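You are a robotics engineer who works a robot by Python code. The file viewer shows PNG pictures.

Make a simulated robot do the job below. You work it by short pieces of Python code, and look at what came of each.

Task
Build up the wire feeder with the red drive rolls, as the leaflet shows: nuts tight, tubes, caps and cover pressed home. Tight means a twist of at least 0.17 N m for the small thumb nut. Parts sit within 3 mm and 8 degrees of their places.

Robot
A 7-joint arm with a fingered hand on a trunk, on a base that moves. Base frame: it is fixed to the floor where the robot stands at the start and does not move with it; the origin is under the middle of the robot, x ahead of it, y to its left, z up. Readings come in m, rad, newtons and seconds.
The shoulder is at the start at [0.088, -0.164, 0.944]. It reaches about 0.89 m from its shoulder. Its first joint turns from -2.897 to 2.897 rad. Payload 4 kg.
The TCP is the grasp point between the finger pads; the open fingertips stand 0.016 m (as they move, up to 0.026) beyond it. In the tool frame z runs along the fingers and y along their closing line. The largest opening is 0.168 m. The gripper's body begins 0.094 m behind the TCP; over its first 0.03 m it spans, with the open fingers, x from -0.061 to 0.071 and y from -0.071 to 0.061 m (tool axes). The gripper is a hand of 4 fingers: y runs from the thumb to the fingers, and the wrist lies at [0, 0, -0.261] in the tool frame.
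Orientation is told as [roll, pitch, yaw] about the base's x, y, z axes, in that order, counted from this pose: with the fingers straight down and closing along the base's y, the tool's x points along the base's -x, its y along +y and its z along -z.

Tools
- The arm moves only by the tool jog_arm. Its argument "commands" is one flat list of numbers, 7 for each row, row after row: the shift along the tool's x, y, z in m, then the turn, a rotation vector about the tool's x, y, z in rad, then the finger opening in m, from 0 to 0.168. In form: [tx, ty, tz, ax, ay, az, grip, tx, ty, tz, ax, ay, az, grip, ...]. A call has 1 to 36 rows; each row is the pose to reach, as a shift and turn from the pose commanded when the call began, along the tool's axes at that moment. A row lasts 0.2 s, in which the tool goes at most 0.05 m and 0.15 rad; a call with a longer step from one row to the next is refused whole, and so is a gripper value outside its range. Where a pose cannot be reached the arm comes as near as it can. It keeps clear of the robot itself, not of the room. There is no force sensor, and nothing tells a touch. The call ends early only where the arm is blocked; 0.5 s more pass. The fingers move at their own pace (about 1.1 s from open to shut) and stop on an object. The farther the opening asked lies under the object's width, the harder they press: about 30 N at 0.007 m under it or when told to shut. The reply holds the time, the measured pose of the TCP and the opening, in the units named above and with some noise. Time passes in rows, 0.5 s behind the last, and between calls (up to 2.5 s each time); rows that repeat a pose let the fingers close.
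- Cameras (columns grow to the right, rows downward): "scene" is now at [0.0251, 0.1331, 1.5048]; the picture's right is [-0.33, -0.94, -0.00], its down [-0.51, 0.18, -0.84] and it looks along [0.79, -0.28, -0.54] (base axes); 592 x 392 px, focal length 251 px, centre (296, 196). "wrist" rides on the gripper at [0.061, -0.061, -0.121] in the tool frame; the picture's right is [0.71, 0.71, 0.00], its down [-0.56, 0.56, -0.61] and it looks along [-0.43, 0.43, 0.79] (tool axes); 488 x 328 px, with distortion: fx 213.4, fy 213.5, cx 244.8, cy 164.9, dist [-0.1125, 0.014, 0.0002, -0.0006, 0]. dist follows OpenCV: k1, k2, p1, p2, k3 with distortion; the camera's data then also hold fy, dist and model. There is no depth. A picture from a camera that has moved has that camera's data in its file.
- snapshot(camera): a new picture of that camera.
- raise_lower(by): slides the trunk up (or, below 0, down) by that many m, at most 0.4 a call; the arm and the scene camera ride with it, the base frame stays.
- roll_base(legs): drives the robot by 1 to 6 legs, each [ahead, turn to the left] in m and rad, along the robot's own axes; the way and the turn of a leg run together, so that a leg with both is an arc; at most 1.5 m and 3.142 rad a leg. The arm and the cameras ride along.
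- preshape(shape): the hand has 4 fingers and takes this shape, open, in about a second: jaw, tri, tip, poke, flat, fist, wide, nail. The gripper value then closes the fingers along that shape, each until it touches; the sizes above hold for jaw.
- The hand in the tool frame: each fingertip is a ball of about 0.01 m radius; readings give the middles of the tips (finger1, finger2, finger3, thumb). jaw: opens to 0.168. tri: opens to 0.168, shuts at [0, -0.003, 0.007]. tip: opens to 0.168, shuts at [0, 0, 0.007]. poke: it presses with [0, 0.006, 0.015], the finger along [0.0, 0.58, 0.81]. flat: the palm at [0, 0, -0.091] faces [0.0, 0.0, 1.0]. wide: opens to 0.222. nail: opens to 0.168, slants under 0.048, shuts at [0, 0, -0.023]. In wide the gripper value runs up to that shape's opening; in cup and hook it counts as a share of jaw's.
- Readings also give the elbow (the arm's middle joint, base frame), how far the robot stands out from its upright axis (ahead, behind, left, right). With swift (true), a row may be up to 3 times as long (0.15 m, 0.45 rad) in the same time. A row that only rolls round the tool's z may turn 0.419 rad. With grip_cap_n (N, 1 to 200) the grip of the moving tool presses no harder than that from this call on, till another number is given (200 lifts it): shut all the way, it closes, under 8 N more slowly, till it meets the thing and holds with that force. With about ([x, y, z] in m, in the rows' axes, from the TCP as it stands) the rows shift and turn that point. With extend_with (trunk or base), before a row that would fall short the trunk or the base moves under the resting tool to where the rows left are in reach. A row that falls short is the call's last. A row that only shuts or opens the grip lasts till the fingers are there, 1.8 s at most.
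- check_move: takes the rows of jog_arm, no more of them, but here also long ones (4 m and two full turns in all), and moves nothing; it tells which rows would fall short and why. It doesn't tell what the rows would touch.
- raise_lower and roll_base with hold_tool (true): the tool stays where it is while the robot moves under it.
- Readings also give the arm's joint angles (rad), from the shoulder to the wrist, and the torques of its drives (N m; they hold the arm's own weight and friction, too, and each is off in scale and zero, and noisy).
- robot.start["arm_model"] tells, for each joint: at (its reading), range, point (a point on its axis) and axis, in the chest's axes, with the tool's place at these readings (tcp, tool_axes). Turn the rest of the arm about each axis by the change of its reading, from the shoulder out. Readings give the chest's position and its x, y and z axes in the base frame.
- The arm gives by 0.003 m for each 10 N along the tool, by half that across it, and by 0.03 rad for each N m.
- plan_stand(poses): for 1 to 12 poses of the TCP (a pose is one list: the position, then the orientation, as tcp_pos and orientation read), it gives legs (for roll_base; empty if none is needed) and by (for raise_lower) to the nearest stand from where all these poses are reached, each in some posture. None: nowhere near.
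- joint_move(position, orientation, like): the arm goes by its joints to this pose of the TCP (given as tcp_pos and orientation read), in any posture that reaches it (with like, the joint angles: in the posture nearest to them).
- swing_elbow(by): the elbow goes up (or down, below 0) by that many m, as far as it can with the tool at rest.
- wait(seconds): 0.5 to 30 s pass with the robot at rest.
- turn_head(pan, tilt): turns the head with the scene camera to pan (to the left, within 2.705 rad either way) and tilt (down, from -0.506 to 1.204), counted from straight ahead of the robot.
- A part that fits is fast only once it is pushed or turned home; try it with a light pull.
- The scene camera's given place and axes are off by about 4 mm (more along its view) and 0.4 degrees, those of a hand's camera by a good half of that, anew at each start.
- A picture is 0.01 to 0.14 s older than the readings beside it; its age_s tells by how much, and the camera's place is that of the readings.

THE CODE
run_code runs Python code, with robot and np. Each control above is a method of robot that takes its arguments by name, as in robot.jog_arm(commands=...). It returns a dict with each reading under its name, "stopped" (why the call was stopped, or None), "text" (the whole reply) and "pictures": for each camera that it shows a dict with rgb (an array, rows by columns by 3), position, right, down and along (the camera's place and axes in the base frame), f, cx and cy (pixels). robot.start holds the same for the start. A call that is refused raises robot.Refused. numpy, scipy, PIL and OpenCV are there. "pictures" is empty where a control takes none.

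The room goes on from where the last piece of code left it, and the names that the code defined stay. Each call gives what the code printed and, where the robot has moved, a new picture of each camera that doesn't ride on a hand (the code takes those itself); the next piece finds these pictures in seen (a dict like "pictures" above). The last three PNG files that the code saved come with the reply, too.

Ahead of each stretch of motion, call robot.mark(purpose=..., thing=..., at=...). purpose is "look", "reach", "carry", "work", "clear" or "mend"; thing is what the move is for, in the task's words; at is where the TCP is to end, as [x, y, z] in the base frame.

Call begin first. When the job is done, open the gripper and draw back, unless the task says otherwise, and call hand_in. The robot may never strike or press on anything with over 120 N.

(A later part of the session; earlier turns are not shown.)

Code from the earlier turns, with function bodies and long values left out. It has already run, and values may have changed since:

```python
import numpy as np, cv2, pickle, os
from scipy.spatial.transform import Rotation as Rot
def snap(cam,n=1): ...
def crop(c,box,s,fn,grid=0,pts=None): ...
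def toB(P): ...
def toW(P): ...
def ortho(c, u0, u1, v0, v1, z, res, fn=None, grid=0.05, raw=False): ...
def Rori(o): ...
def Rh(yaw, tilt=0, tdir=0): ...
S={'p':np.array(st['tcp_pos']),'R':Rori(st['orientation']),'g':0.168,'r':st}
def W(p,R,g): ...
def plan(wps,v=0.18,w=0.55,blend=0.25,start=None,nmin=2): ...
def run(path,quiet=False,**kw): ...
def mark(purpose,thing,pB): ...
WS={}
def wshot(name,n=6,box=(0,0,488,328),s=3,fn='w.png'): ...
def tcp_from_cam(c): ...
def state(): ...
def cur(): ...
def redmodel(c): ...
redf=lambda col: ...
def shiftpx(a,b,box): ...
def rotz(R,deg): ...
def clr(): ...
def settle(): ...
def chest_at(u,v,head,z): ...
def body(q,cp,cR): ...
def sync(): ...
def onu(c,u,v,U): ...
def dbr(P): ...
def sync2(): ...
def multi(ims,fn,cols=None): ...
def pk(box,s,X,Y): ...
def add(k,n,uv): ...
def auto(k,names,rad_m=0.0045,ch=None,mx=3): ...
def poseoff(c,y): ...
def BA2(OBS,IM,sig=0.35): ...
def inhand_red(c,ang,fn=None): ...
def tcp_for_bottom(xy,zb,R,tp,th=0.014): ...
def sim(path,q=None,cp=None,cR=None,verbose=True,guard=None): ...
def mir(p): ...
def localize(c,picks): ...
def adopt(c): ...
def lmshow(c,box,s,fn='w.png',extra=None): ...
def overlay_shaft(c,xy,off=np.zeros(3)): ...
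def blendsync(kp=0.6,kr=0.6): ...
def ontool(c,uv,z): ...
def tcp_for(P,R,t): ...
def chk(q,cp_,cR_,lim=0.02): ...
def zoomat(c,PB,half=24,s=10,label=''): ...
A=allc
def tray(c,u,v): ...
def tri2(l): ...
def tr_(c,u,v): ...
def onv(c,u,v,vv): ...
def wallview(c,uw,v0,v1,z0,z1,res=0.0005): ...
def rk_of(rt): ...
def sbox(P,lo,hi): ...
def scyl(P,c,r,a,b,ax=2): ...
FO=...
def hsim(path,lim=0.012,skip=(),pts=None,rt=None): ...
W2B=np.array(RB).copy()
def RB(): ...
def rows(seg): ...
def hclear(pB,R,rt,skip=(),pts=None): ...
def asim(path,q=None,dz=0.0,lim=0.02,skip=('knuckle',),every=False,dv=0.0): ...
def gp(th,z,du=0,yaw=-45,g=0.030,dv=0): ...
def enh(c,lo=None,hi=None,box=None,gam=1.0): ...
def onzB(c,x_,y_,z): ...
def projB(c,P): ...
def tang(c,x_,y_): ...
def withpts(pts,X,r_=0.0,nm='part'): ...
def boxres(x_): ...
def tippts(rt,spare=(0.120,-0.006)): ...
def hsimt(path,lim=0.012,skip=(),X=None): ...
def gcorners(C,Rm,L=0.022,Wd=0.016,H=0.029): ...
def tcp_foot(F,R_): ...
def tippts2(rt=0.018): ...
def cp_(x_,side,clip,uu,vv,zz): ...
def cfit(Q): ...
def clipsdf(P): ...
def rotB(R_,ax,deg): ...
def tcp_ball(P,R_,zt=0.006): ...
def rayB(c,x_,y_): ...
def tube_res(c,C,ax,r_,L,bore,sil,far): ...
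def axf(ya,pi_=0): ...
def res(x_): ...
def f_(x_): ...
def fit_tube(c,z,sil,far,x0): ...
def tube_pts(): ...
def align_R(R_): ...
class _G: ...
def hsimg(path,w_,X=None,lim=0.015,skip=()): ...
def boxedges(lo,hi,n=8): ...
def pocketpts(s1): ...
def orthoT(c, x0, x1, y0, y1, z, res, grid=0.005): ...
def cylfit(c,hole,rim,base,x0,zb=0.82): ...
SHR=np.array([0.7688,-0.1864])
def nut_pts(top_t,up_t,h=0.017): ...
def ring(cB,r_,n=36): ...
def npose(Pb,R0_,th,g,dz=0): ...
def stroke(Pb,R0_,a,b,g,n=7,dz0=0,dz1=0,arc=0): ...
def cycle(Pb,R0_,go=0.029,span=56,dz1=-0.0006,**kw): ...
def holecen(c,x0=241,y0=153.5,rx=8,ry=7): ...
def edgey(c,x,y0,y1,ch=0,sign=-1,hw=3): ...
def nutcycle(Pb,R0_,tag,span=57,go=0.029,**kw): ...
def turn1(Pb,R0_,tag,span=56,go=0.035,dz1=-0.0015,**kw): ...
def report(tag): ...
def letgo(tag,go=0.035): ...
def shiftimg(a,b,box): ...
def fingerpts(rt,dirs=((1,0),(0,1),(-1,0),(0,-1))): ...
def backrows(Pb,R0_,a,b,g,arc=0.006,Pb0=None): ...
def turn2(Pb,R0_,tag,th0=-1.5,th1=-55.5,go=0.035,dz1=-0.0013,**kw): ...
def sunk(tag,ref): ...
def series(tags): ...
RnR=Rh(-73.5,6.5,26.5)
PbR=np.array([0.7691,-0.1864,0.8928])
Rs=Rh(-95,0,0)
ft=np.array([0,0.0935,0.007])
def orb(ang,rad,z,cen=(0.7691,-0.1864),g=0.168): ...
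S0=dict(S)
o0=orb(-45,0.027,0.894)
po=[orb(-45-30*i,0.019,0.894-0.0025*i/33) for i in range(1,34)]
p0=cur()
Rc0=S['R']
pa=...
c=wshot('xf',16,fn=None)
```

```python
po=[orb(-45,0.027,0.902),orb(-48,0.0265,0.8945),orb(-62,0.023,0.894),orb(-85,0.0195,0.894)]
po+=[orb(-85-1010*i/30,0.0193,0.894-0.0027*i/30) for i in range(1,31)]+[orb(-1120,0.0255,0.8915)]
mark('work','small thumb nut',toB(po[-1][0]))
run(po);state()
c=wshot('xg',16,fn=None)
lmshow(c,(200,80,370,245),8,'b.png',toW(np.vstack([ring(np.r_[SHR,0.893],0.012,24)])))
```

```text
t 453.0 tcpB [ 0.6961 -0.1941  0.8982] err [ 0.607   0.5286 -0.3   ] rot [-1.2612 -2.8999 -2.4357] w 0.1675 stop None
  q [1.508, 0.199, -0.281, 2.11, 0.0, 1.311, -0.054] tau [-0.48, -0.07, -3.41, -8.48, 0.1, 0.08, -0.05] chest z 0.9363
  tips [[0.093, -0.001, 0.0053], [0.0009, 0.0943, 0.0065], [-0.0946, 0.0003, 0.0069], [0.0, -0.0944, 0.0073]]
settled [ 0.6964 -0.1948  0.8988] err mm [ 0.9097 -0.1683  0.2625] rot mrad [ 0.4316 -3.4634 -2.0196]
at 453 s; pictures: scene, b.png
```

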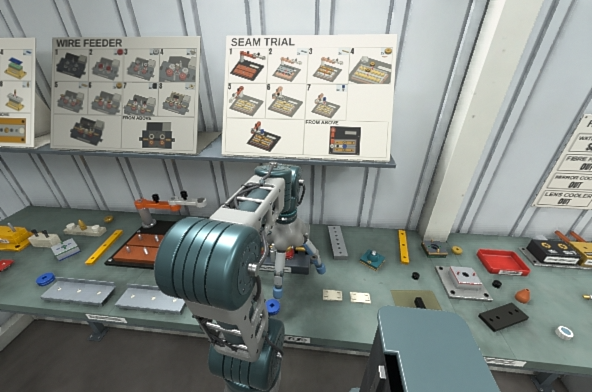

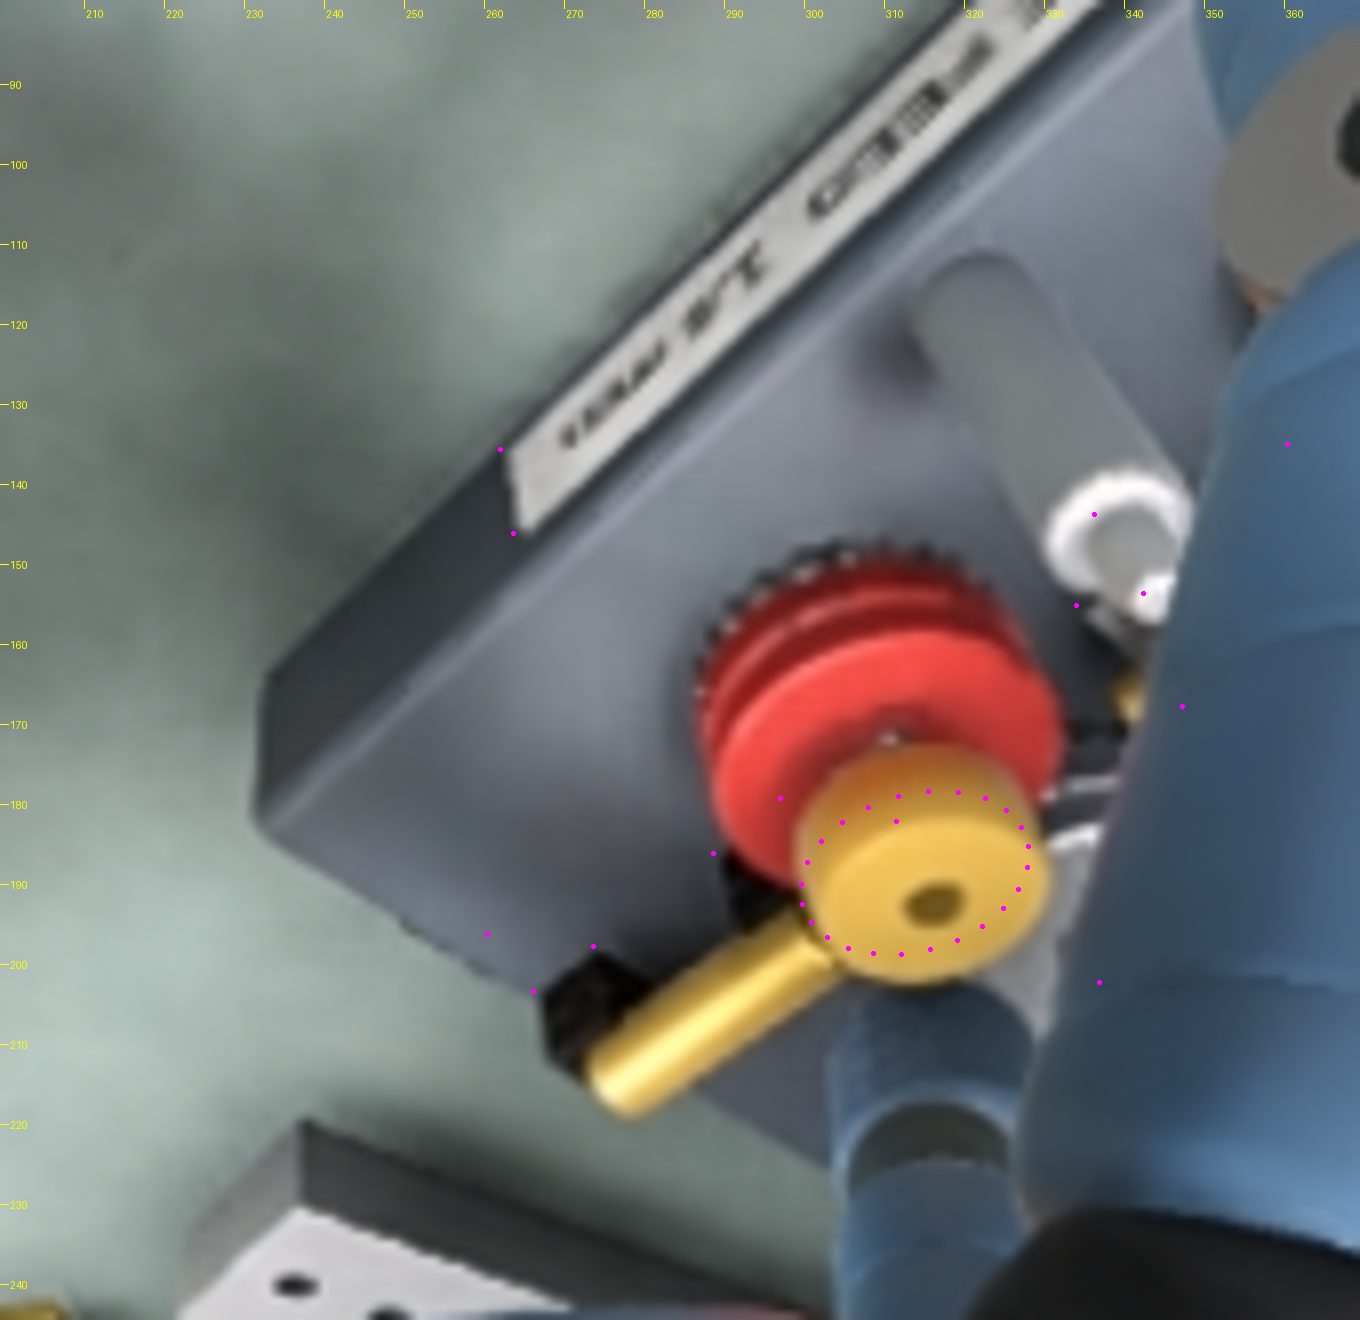

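```python
def nutz(c,picks,h0):
    cl_=localize(c,picks);h_=holecen(c,h0[0],h0[1],6.5,5)
    o,d=rayB(cl_,*h_);t=((SHR+[0.0003,0])-o[:2])@d[:2]/(d[:2]@d[:2]);P_=o+t*d
    print('hole',np.round(h_,2),'top',P_,'tcp',toB(tcp_from_cam(cl_)[0]));return cl_
nutz(WS['xf'],dict(labLoR=(263.0,126.0),labHiR=(264.6,135.4),postF=(337.5,137.0),co2R=(266.9,191.8),co1R=(273.8,186.0),ci2R=(288.5,174.5)),(313,177.3))
nutz(WS['xg'],dict(labLoR=(262.8,135.6),labHiR=(264.7,146.2),postF=(344.0,153.8),co2R=(266.6,204.0),co1R=(274.2,198.2),ci2R=(289.8,186.5)),(316.3,192.4))
def rollfit(c,pts):
    return [np.round(onzB(c,*p_,0.876)[:2]-SHR,4) for p_ in pts]
multi([ortho(WS[k],0.735,0.80,-0.22,-0.155,0.876,0.0001,None,0.005) for k in('xf','xg')],'a.png')
```

```text
offset [ 0.7532  0.643  -0.5311  0.2685 -1.612  -0.9541] res px [ 0.1  0.1  0.  -0.1 -0.1  0.3 -0.1 -0.3  0.3 -0.1 -0.2 -0.1]
hole [313.18 177.46] top [ 0.7691 -0.1864  0.8972] tcp [ 0.6964 -0.1978  0.9154]
offset [ 0.086   0.8458  0.0685 -0.0947 -0.7744 -0.7275] res px [ 0.   0.1 -0.3  0.1  0.   0.1  0.2 -0.3  0.2 -0.1 -0.4 -0. ]
hole [316.4  192.68] top [ 0.7691 -0.1863  0.8967] tcp [ 0.6962 -0.1956  0.898 ]
at 453 s; pictures: a.png
```

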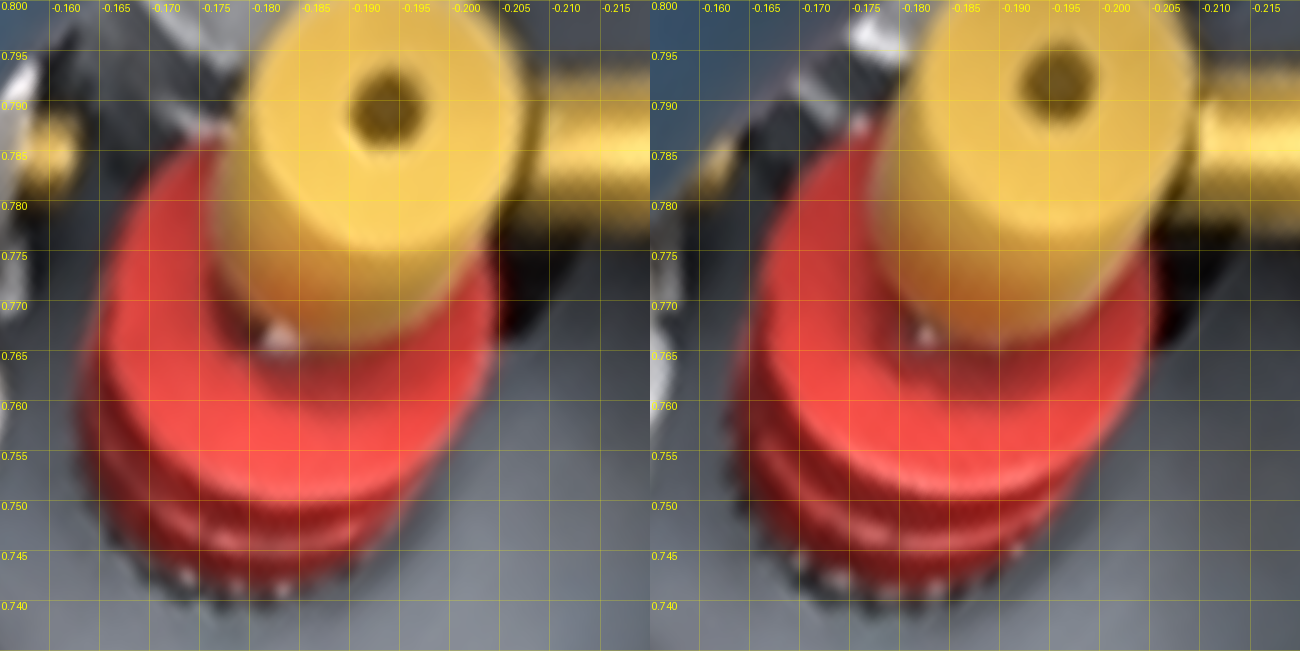

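```python
def fread(lbl):
    r_=S['r'];print(lbl,'tau',r_['joint torques'],'tip',r_['fingertips'][1],'err',(toB(np.array(r_['tcp_pos'])-S['p'])*1000).round(1),'rot',(toB(Rot.from_matrix(Rori(r_['orientation'])@S['R'].T).as_rotvec())*1000).round(1))
mark('work','small thumb nut',toB(orb(-405,0.016,0.893)[0]))
run([orb(-55,0.019,0.893),orb(-70,0.0165,0.893),orb(-95,0.016,0.893)],quiet=True);fread(-95)
run([orb(a,0.016,0.893) for a in(-125,-155,-185)],quiet=True);fread(-185)
run([orb(a,0.016,0.893) for a in(-215,-245,-275)],quiet=True);fread(-275)
run([orb(a,0.016,0.893) for a in(-305,-335,-365)],quiet=True);fread(-365)
c=wshot('xh',16,(250,120,370,245),8)
```

```text
-95 tau [-1.53, -0.59, -2.37, -7.44, -0.53, 0.97, -0.22] tip [-0.0005, 0.0969, 0.0052] err [ 1.3 -2.8  1.6] rot [-3.5 -5.7 -8.4]
-185 tau [0.0, 0.07, -1.97, -9.45, -0.16, -0.28, -0.09] tip [-0.0001, 0.0893, 0.0071] err [-1.7 -0.2  0.1] rot [-4.1 -0.6 -3.4]
-275 tau [3.7, 1.31, -3.24, -11.45, 1.41, -1.19, 0.42] tip [-0.0001, 0.0925, 0.0069] err [-4.1  2.1 -1. ] rot [-0.5  6.1 18.6]
-365 tau [0.25, 0.07, -3.07, -7.34, 0.17, 0.6, -0.06] tip [0.0, 0.0968, 0.0058] err [ 1.9 -0.3  1.2] rot [-0.3 -3.  -0.4]
at 457 s; pictures: scene, w.png
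```

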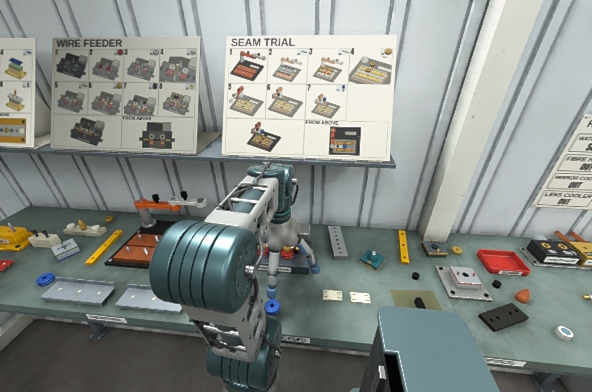

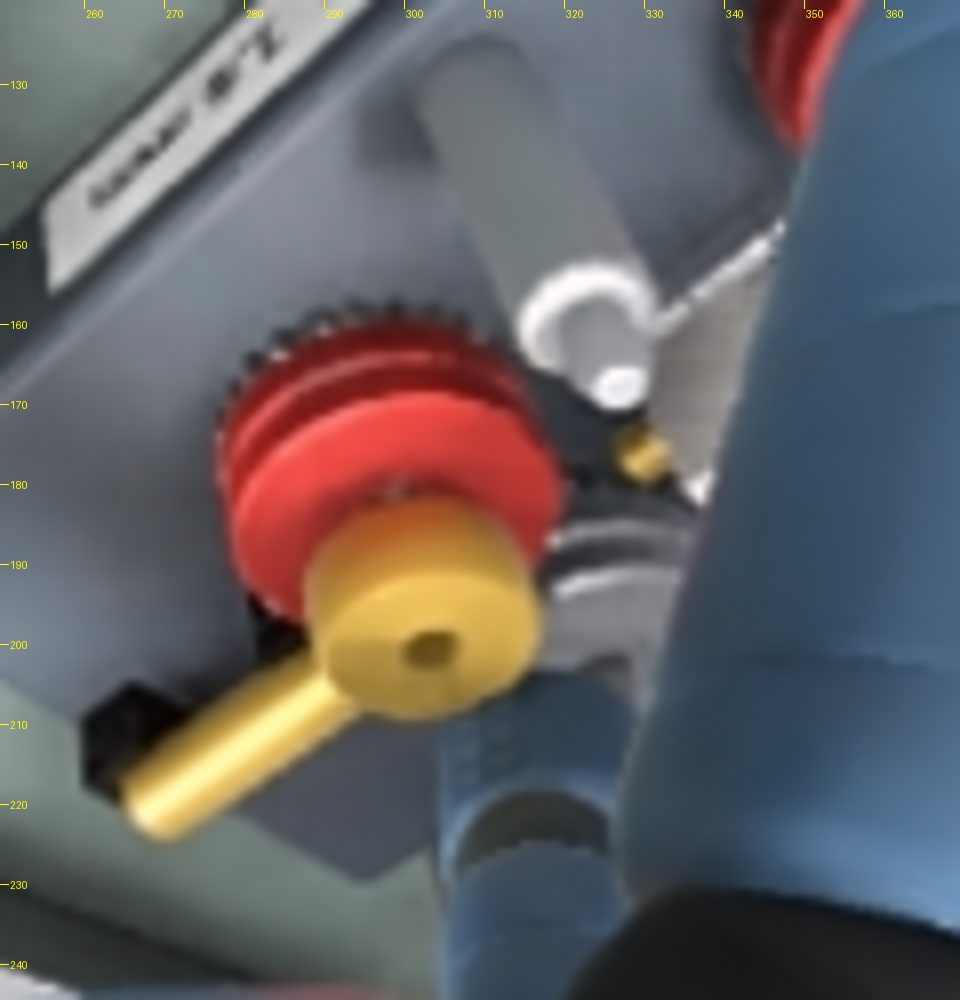

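```python
nutz(WS['xh'],dict(labLoR=(254.9,145.4),labHiR=(256.1,156.5),postF=(326.9,167.8),co2R=(259.5,209.3),co1R=(266.6,204.8)),(303.5,200.8))
```

```text
offset [ 0.5859  0.3052 -0.1315 -0.3667 -0.8195 -0.6   ] res px [ 0.1 -0.  -0.1 -0.3 -0.2  0.2  0.1  0.3  0.1 -0.4]
hole [303.34 201.57] top [ 0.7689 -0.1868  0.8966] tcp [ 0.6932 -0.1805  0.9005]
at 457 s; pictures: none, as the robot has not moved
```

```python
def orb2(ang,z,N=8.5,T_=4.0,rho=0.0197,cu=0.00165,cv=0.00047,cen=(0.7691,-0.1864)):
    f=np.radians(ang);n=np.array([np.cos(f),np.sin(f)]);t=np.array([np.sin(f),-np.cos(f)])
    F=-N*n+T_*t;e=np.array([np.cos(np.radians(-5)),np.sin(np.radians(-5))]);e2=np.array([-e[1],e[0]])
    b=np.array(cen)+rho*n+e*(F@e)*cu+e2*(F@e2)*cv
    return W(np.r_[b,z]-(W2B@Rs)@ft,Rs,0.168)
po=[orb2(-365-32*i,0.8933-0.0015*i/33) for i in range(0,34)]+[orb2(-1445,0.8918,4,1),orb(-1455,0.024,0.8918)]
mark('work','small thumb nut',toB(po[-1][0]))
run(po);state()
c=wshot('xi',16,(250,120,370,245),8)
```

```text
t 465.1 tcpB [ 0.6991 -0.1858  0.9004] err [-0.0052 -1.3596  1.6   ] rot [ 0.4659 -6.0649 -2.4402] w 0.1675 stop None
  q [1.489, 0.187, -0.276, 2.103, 0.002, 1.309, -0.026] tau [-0.35, -0.41, -3.1, -8.58, 0.12, 0.26, -0.04] chest z 0.9365
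  tips [[0.093, -0.001, 0.0053], [-0.0003, 0.0906, 0.0069], [-0.0946, 0.0003, 0.0069], [0.0, -0.0944, 0.0073]]
settled [ 0.6987 -0.1839  0.9   ] err mm [-0.4067  0.5155  1.1811] rot mrad [-1.1067 -7.379  -2.1121]
at 465 s; pictures: scene, w.png
```

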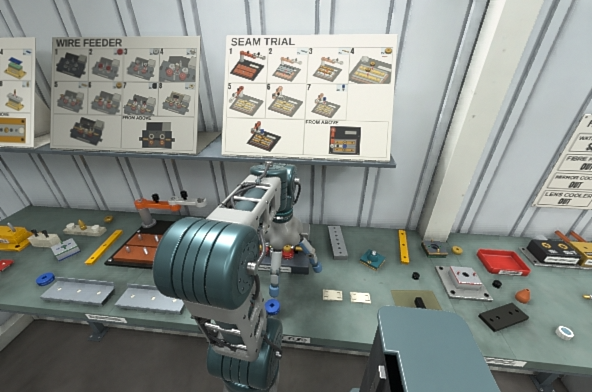

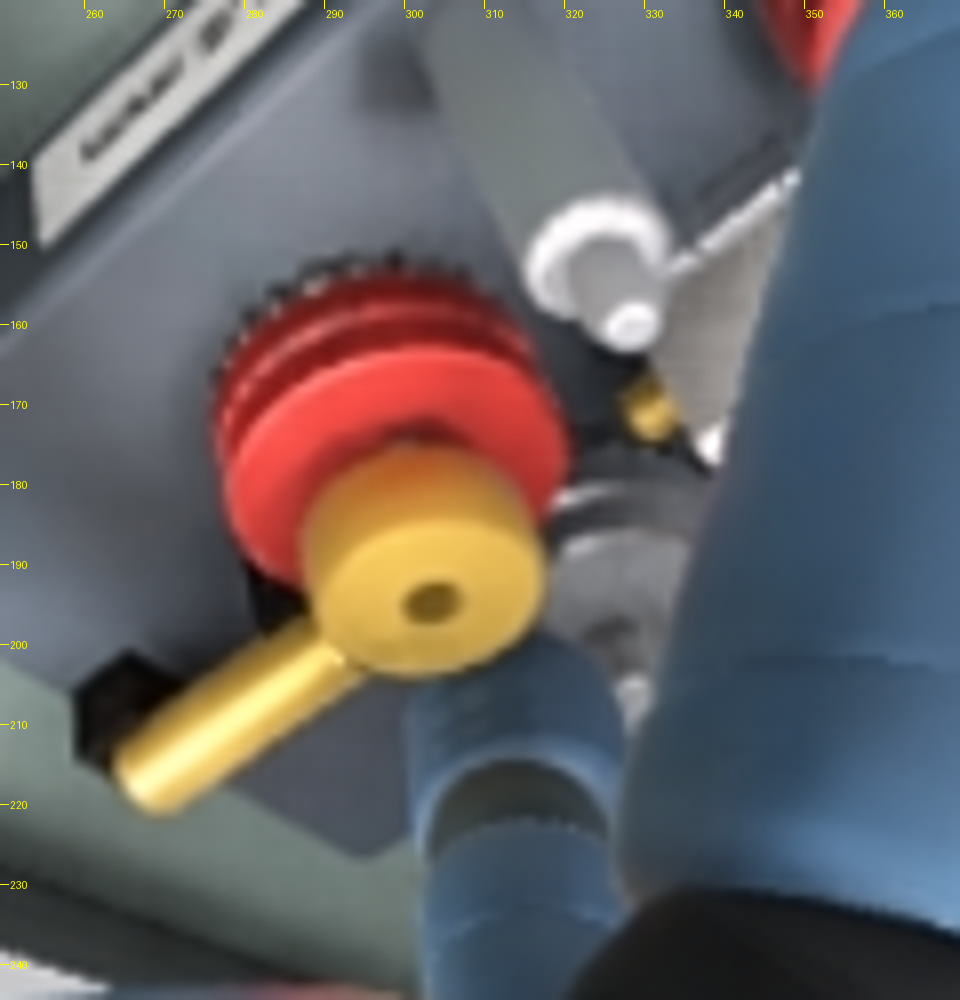

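```python
_=nutz(WS['xi'],dict(labLoR=(253.3,139.5),labHiR=(254.8,150.7),postF=(328.4,160.0),co2R=(258.3,205.5),co1R=(265.6,200.6)),(303.6,194.7))
```

```text
offset [ 0.0476 -0.7963  0.799   0.3527 -1.4877 -0.8211] res px [ 0.4  0.1 -0.1 -0.3 -0.6  0.   0.2  0.4  0.1 -0.1]
hole [303.59 195.2 ] top [ 0.7691 -0.1865  0.8954] tcp [ 0.6992 -0.1854  0.8992]
at 465 s; pictures: none, as the robot has not moved
```

```python
po=[orb2(-22,0.892,7,2)]+[orb2(-50-32*i,0.892-0.0012*i/32,11,5.5) for i in range(0,33)]+[orb2(-1092,0.8908,4,1),orb(-1098,0.026,0.8908)]
mark('work','small thumb nut',toB(po[-1][0]))
run(po);state()
c=wshot('xj',16,(250,120,370,245),8)
```

```text
t 472.9 tcpB [ 0.7011 -0.1873  0.8994] err [ 0.3872 -0.9845  1.6   ] rot [-2.4364 -4.8025 -3.4322] w 0.1677 stop None
  q [1.496, 0.183, -0.265, 2.098, 0.003, 1.306, -0.03] tau [-0.62, -0.24, -3.41, -8.9, 0.13, 0.18, 0.01] chest z 0.9368
  tips [[0.093, -0.001, 0.0053], [-0.0002, 0.093, 0.0061], [-0.0946, 0.0003, 0.0069], [0.0, -0.0944, 0.0073]]
settled [ 0.7015 -0.1883  0.8981] err mm [ 0.8098 -1.9686  0.3175] rot mrad [-1.1461 -2.5856 -3.1031]
at 473 s; pictures: scene, w.png
```

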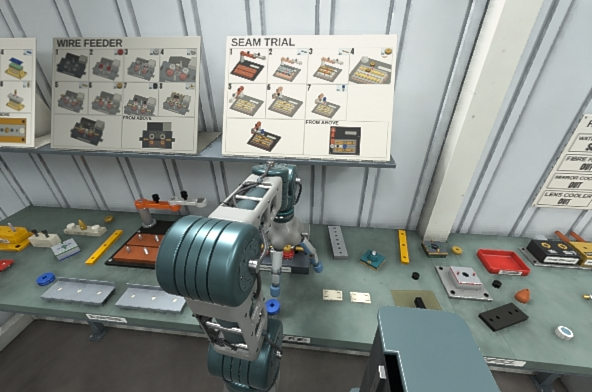

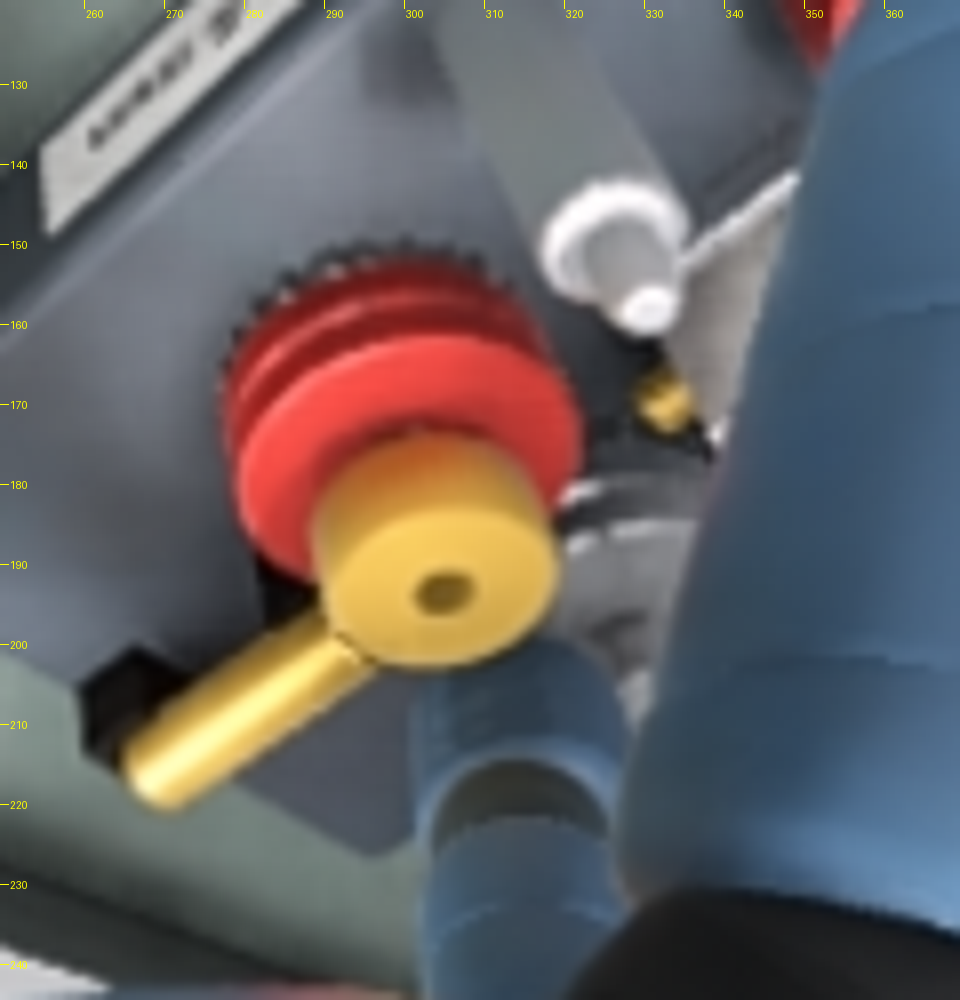

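```python
_=nutz(WS['xj'],dict(labLoR=(254.2,138.0),labHiR=(255.7,149.2),postF=(330.4,158.2),co2R=(259.0,204.8),co1R=(266.5,199.9)),(304.9,193.5))
for k,h0 in (('xh',(303.3,201.5)),('xi',(303.6,195)),('xj',(304.9,193.7))):
    c=WS[k];h_=holecen(c,*h0,6.5,5);x=h_[0]-2
    e_top=edgey(c,x,h_[1]-36,h_[1]-28,0,1,2);e_far=edgey(c,x,h_[1]+5.5,h_[1]+12,0,-1,2);e_near=edgey(c,x+2,h_[1]-14,h_[1]-7,1,1,2)
    print(k,np.round(h_,2),'hole-rolltop %.2f'%(h_[1]-e_top),'far-rolltop %.2f'%(e_far-e_top),'near-rolltop %.2f'%(e_near-e_top))
```

```text
offset [-0.6468 -0.5403  1.0788 -0.7101  0.3779 -0.5773] res px [ 0.3  0.2 -0.3 -0.3 -0.2 -0.3  0.2  0.7  0.1  0.1]
hole [305.09 193.77] top [ 0.7691 -0.1864  0.8947] tcp [ 0.7009 -0.1879  0.8976]
xh [303.34 201.74] hole-rolltop 33.20 far-rolltop 40.93 near-rolltop 22.46
xi [303.59 195.2 ] hole-rolltop 32.38 far-rolltop 41.07 near-rolltop 21.79
xj [305.09 193.77] hole-rolltop 32.38 far-rolltop 41.33 near-rolltop 21.72
at 473 s; pictures: none, as the robot has not moved
```

```python
po=[orb2(-24,0.8915,6,2)]+[orb2(-50-32*i,0.8915-0.0008*i/32,8,4) for i in range(0,33)]+[orb2(-1092,0.8907,4,1),orb(-1098,0.026,0.8908)]
mark('work','small thumb nut',toB(po[-1][0]))
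run(po);state()
c=wshot('xk',16,(250,120,370,245),8)
for k,h0 in (('xj',(304.9,193.7)),('xk',(304.9,193))):
    c=WS[k];h_=holecen(c,*h0,6.5,5);x=h_[0]-2
    e_top=edgey(c,x,h_[1]-36,h_[1]-28,0,1,2);e_far=edgey(c,x,h_[1]+5.5,h_[1]+12,0,-1,2);e_near=edgey(c,x+2,h_[1]-14,h_[1]-7,1,1,2)
    print(k,np.round(h_,2),'hole-rolltop %.2f'%(h_[1]-e_top),'far-rolltop %.2f'%(e_far-e_top),'near-rolltop %.2f'%(e_near-e_top))
```

```text
t 480.6 tcpB [ 0.7    -0.1864  0.9005] err [-0.7183 -0.1431  2.7   ] rot [-2.4316 -4.8049 -1.4322] w 0.1677 stop None
  q [1.491, 0.19, -0.269, 2.1, 0.003, 1.306, -0.031] tau [-0.01, -0.26, -3.19, -8.87, 0.12, 0.16, -0.03] chest z 0.9377
  tips [[0.093, -0.001, 0.0053], [0.0, 0.0914, 0.0082], [-0.0946, 0.0003, 0.0069], [0.0, -0.0944, 0.0073]]
settled [ 0.6999 -0.1879  0.8976] err mm [-0.8317 -1.6183 -0.1831] rot mrad [-0.9489 -4.6124 -1.6089]
xj [305.09 193.77] hole-rolltop 32.38 far-rolltop 41.33 near-rolltop 21.72
xk [304.39 193.7 ] hole-rolltop 32.03 far-rolltop 40.96 near-rolltop 21.39
at 481 s; pictures: scene, w.png
```

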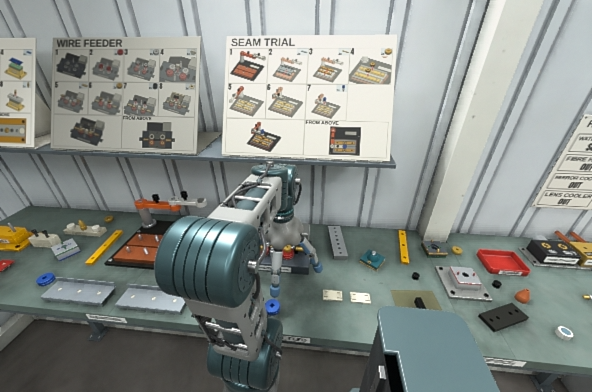

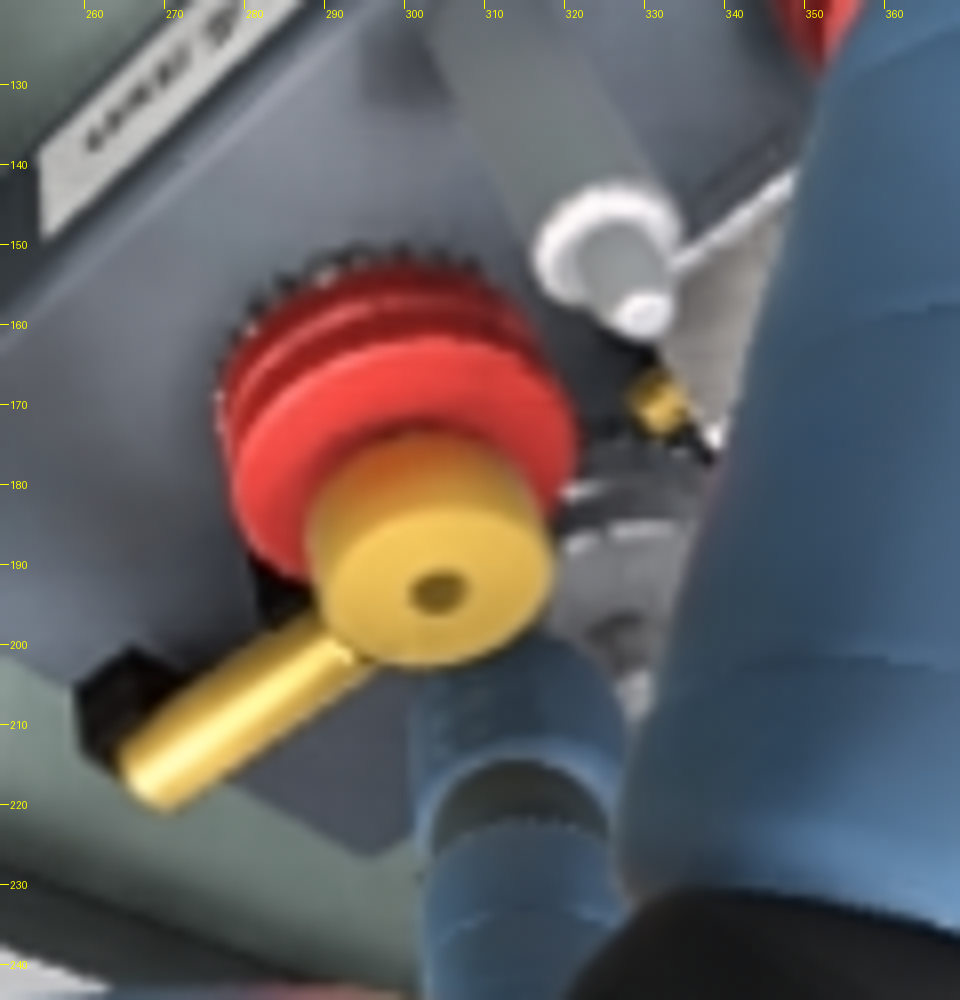

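```python
FO['nutR']=lambda P:scyl(P,SHR,0.012,0.876,0.8945)
PbR=np.array([0.7691,-0.1864,0.8908])
w0=npose(PbR,RnR,0,0.035)
pa=plan([W(cur()+[0,0,0.036],Rs,0.168),W(toB(w0[0])+[-0.002,0,0.038],RnR,0.035),W(toB(w0[0])+[0,0,0.018],RnR,0.035)],v=0.12,blend=0.2)
hsim(pa,0.012,('rFR',));asim(pa)
mark('reach','small thumb nut',toB(w0[0]))
run(pa);state()
c=wshot('xl',12,(170,70,320,200),7);print(holecen(c,240,138))
```

```text
{'postF': (0.0086, 'f0d0.1', 9), 'rRR': (0.0061, 'f1d0.0', 0), 'nutR': (0.0045, 'f1d0.0', 0)}
n 10 q [ 1.57  0.15 -0.11  1.9  -0.21  1.25 -0.24] e 0.0 {'shelf/j6': (0.0124, 9), 'leaf/j6': (0.0123, 9), 'shelf/neck': (0.0109, 8), 'leaf/neck': (0.0106, 9)}
t 483.1 tcpB [ 0.768  -0.1875  0.9171] err [-0.3817 -0.7223  1.7424] rot [-2.1894 -1.9672 -0.8056] w 0.0411 stop None
  q [1.56, 0.162, -0.11, 1.897, -0.202, 1.253, -0.248] tau [-0.43, -0.14, -5.04, -8.34, 0.06, -0.14, -0.05] chest z 0.9379
  tips [[0.032, 0.0002, 0.0067], [0.0, 0.0324, 0.0075], [-0.0331, 0.0005, 0.0071], [-0.0003, -0.0298, 0.007]]
settled [ 0.7671 -0.1873  0.9142] err mm [-1.3304 -0.5705 -1.1516] rot mrad [-2.8498  0.3274 -2.2741]
(np.float64(239.72271801518238), np.float64(136.10586928346603))
at 483 s; pictures: scene, w.png
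```

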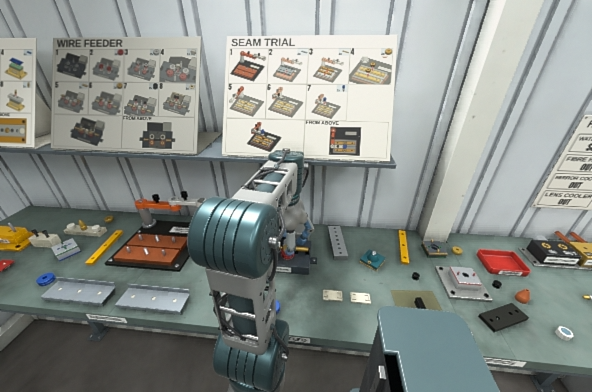

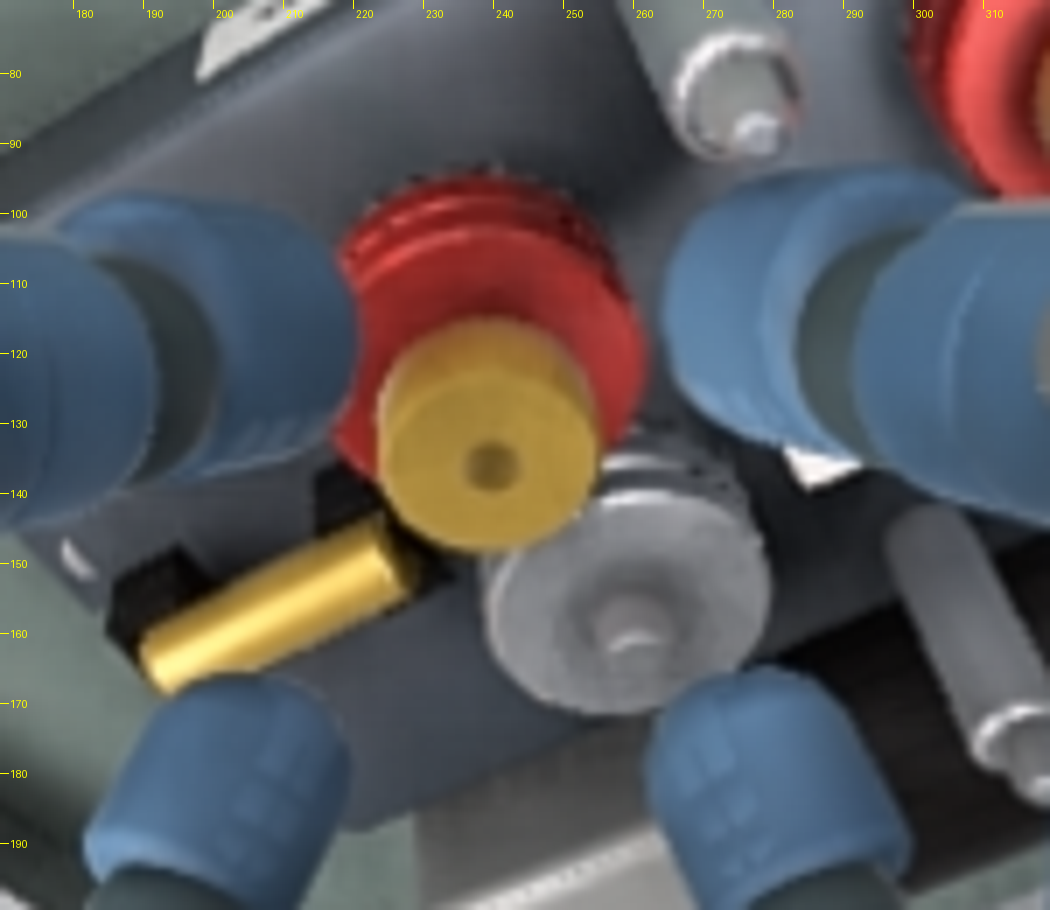

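```python
pa=[npose(PbR,RnR,-1,0.035,dz) for dz in (0.014,0.009,0.004,0.001,0)]+[npose(PbR,RnR,-1,0)]+stroke(PbR,RnR,-1,-54,0,dz1=-0.0013)
mark('work','small thumb nut',toB(pa[-1][0]))
r_=run(pa,quiet=True);report('nR3')
def seriesR(tags):
    for k in tags:
        c=WS[k];h_=holecen(c);e0=edgey(c,238,100,110,0,1,3)
        print('   ',k,'hole-rollbase %.2f'%(h_[1]-e0))
seriesR(['nR1','nR2','nR3'])
for i in range(4,9):
    if abs(r_['joint torques'][6]+0.01)>0.085 or r_['stopped']:break
    r_=turn2(PbR-[0,0,0.00015*(i-3)],RnR,f'nR{i}',th0=-0.5,th1=-53.5);seriesR([f'nR{i}'])
crop(WS[list(WS)[-1]],(190,60,310,200),7,'a.png',10)
```

```text
nR3 t 487.2 hole [242.69 150.44] tau [0.88, 0.19, -4.87, -10.02, 0.39, -1.11, 0.12] w 0.0194 rotz -1.3 z 0.8977 None
    nR1 hole-rollbase 46.45
    nR2 hole-rollbase 45.60
    nR3 hole-rollbase 42.87
at 487 s; pictures: scene, a.png
```

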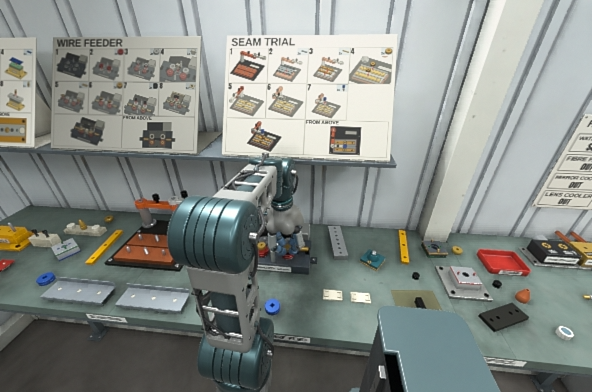

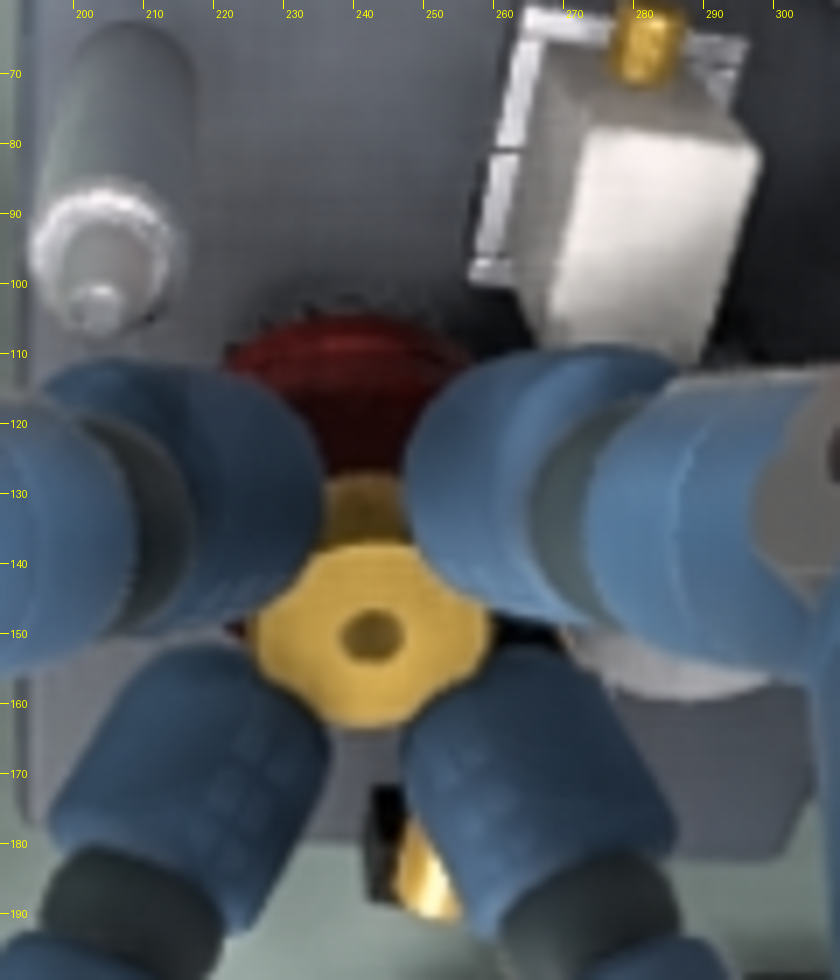

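```python
PbT=np.array([0.7694,-0.1864,0.8888])
Pb0=cur()+(W2B@S['R'])[:,2]*0.0066
pa=[(S['p'],S['R'],0.035)]+backrows(PbT,RnR,-54,-2,0.035,Pb0=Pb0)+[npose(PbT,RnR,-2,0)]*3+stroke(PbT,RnR,-2,-30,0,n=5,dz1=-0.001)
mark('work','small thumb nut',toB(pa[-1][0]))
run(pa,grip_cap_n=25);report('nR4')
crop(WS['nR4'],(190,60,310,200),7,'a.png',10)
```

```text
t 492.7 tcpB [ 0.7675 -0.1874  0.8956] err [-1.2001 -1.028   1.2424] rot [2.63   5.2712 2.9329] w 0.023 stop None
  q [1.449, 0.246, -0.103, 1.958, -0.024, 1.178, 0.129] tau [0.25, 0.69, -5.59, -10.36, 0.47, -1.14, 0.2] chest z 0.9363
  tips [[0.0195, -0.0006, 0.0059], [0.0001, 0.0177, 0.0054], [-0.0183, 0.0002, 0.006], [0.0013, -0.0185, 0.0047]]
nR4 t 492.7 hole [241.25 152.87] tau [0.25, 0.69, -5.59, -10.36, 0.47, -1.14, 0.2] w 0.023 rotz 2.9 z 0.8956 None
at 493 s; pictures: scene, a.png
```

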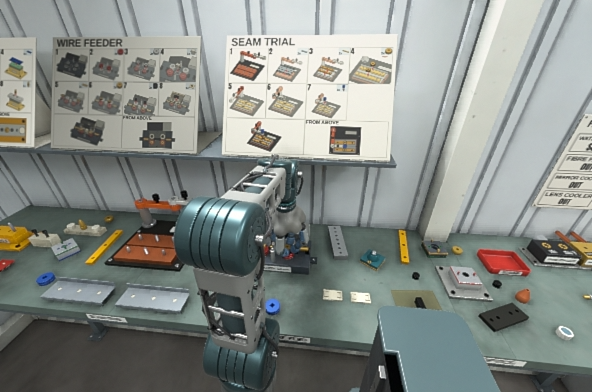

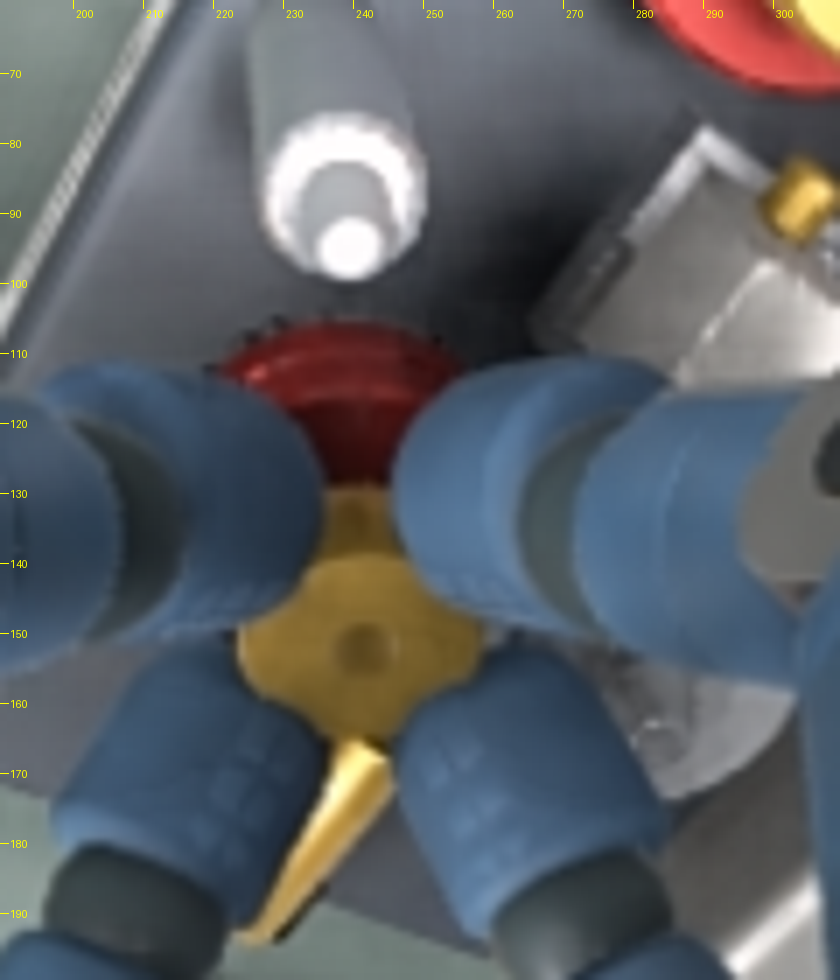

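```python
pa=stroke(PbT,RnR,-30,-48,0,n=3,dz0=-0.001,dz1=-0.002)
mark('work','small thumb nut',toB(pa[-1][0]))
run(pa);report('nR5')
crop(WS['nR5'],(190,60,310,200),7,'a.png',10)
```

```text
t 493.6 tcpB [ 0.7674 -0.1871  0.8953] err [-1.3133 -0.9462  1.9424] rot [2.2325 3.0157 5.0496] w 0.0231 stop None
  q [1.41, 0.25, -0.094, 1.95, 0.072, 1.178, 0.382] tau [0.1, 0.52, -4.49, -9.47, 0.44, -0.99, 0.25] chest z 0.9362
  tips [[0.0195, -0.0006, 0.0059], [0.0001, 0.0177, 0.0054], [-0.0183, 0.0002, 0.006], [0.0013, -0.0185, 0.0047]]
nR5 t 493.6 hole [241.49 152.76] tau [0.1, 0.52, -4.49, -9.47, 0.44, -0.99, 0.25] w 0.0231 rotz 5.0 z 0.8953 None
at 494 s; pictures: scene, a.png
```

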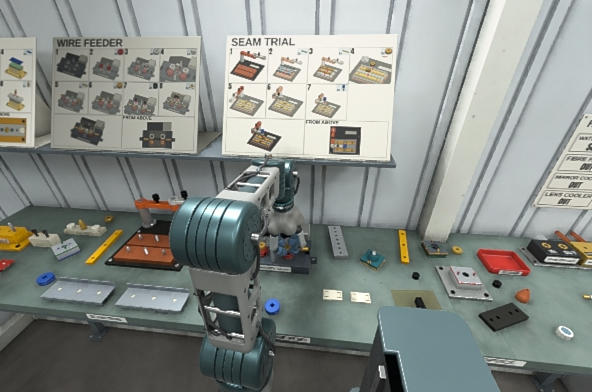

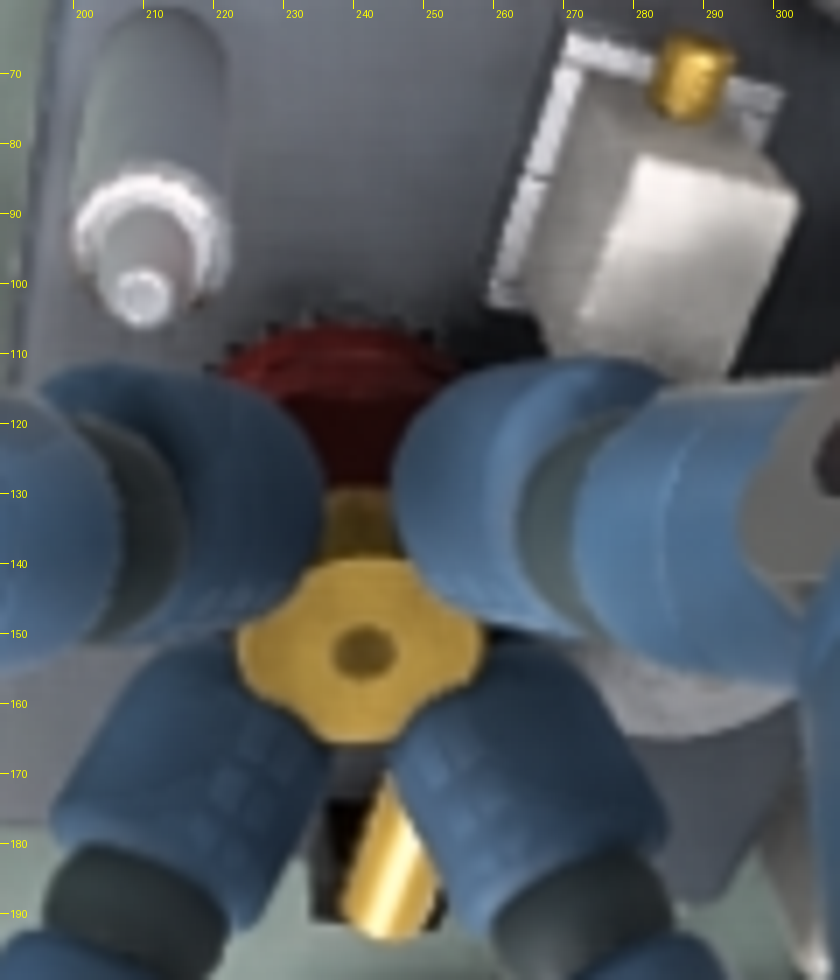

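```python
FO['nutR']=lambda P:scyl(P,SHR,0.012,0.876,0.893)
sc=snap('scene',12)
crop(sc,(380,235,540,335),10,'a.png',10)
ims=[]
for k,c in WS.items():
    try:
        P_=np.array((0.75,-0.57,0.83));uv=np.ravel(projB(c,P_));o=toB(np.array(c['position']));d=P_-o
        if 5<uv[0]<483 and 5<uv[1]<290 and d@toB(np.array(c['along']))>0.05 and np.linalg.norm(d)<0.42: print(k,uv.round(),d.round(2),end=' | ')
    except Exception as e: pass
multi([zoomat(WS[k],(0.75,-0.57,0.83),30,8,k) for k in ('va','vb','vd','xa','xb','r1j')],'b.png',cols=3)
print(list(A.keys()))
```

```text
r1j [137. 123.] [ 0.1  -0.18 -0.22] | ta [190. 252.] [ 0.14 -0.32 -0.14] | tb [186. 265.] [ 0.14 -0.32 -0.12] | tc [186. 265.] [ 0.14 -0.32 -0.12] | td [186. 262.] [ 0.14 -0.32 -0.12] | te [192. 263.] [ 0.14 -0.32 -0.13] | tf [192. 263.] [ 0.14 -0.32 -0.13] | tg [192. 263.] [ 0.14 -0.32 -0.13] | th [190. 268.] [ 0.14 -0.32 -0.12] | ti [192. 260.] [ 0.14 -0.32 -0.14] | tj [192. 260.] [ 0.14 -0.32 -0.14] | tk [190. 269.] [ 0.14 -0.32 -0.12] | tl [190. 269.] [ 0.14 -0.32 -0.12] | tm [193. 257.] [ 0.14 -0.33 -0.14] | tn [190. 271.] [ 0.14 -0.32 -0.12] | to [190. 271.] [ 0.14 -0.32 -0.12] | tp [190. 271.] [ 0.14 -0.32 -0.12] | tq [190. 271.] [ 0.14 -0.32 -0.13] | va [12. 71.] [ 0.15 -0.11 -0.15] | vd [ 7. 67.] [ 0.15 -0.11 -0.15] | wb [ 38. 236.] [ 0.23 -0.31 -0.14] | wc [ 28. 250.] [ 0.23 -0.31 -0.12] | wd [ 28. 250.] [ 0.23 -0.31 -0.12] | xa [ 84. 186.] [ 0.13 -0.15 -0.14] | xb [ 75. 201.] [ 0.13 -0.15 -0.12] | xc [ 75. 201.] [ 0.13 -0.16 -0.12] | ['r2a', 'r2b', 'r2c', 'r2d', 't0', 't1', 'fa', 'fb', 'r1a', 'r1b', 'r1c', 'r1d', 'r1e', 'r1f', 'r1g', 'r1h', 'r1i', 'r1j', 'fc', 'fd', 'fe', 'ff', 'fg', 'r2e', 'r2f', 'r2g', 'r2h', 'fh', 'fi', 'fj', 'fk', 'fl', 'g1a', 'g1b', 'g1c', 'g1d', 'g1e', 'g1f', 'g2a', 'g2b',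 'g2c', 'g2d', 'g2e', 'g2f', 'g2g', 'g2h', 'rel4', 'c0', 'c1', 'c2', 'c3', 'c4', 'c5', 'c6', 'c7', 'c8', 'c9', 'c10', 'c11']
at 494 s; pictures: a.png, b.png
```

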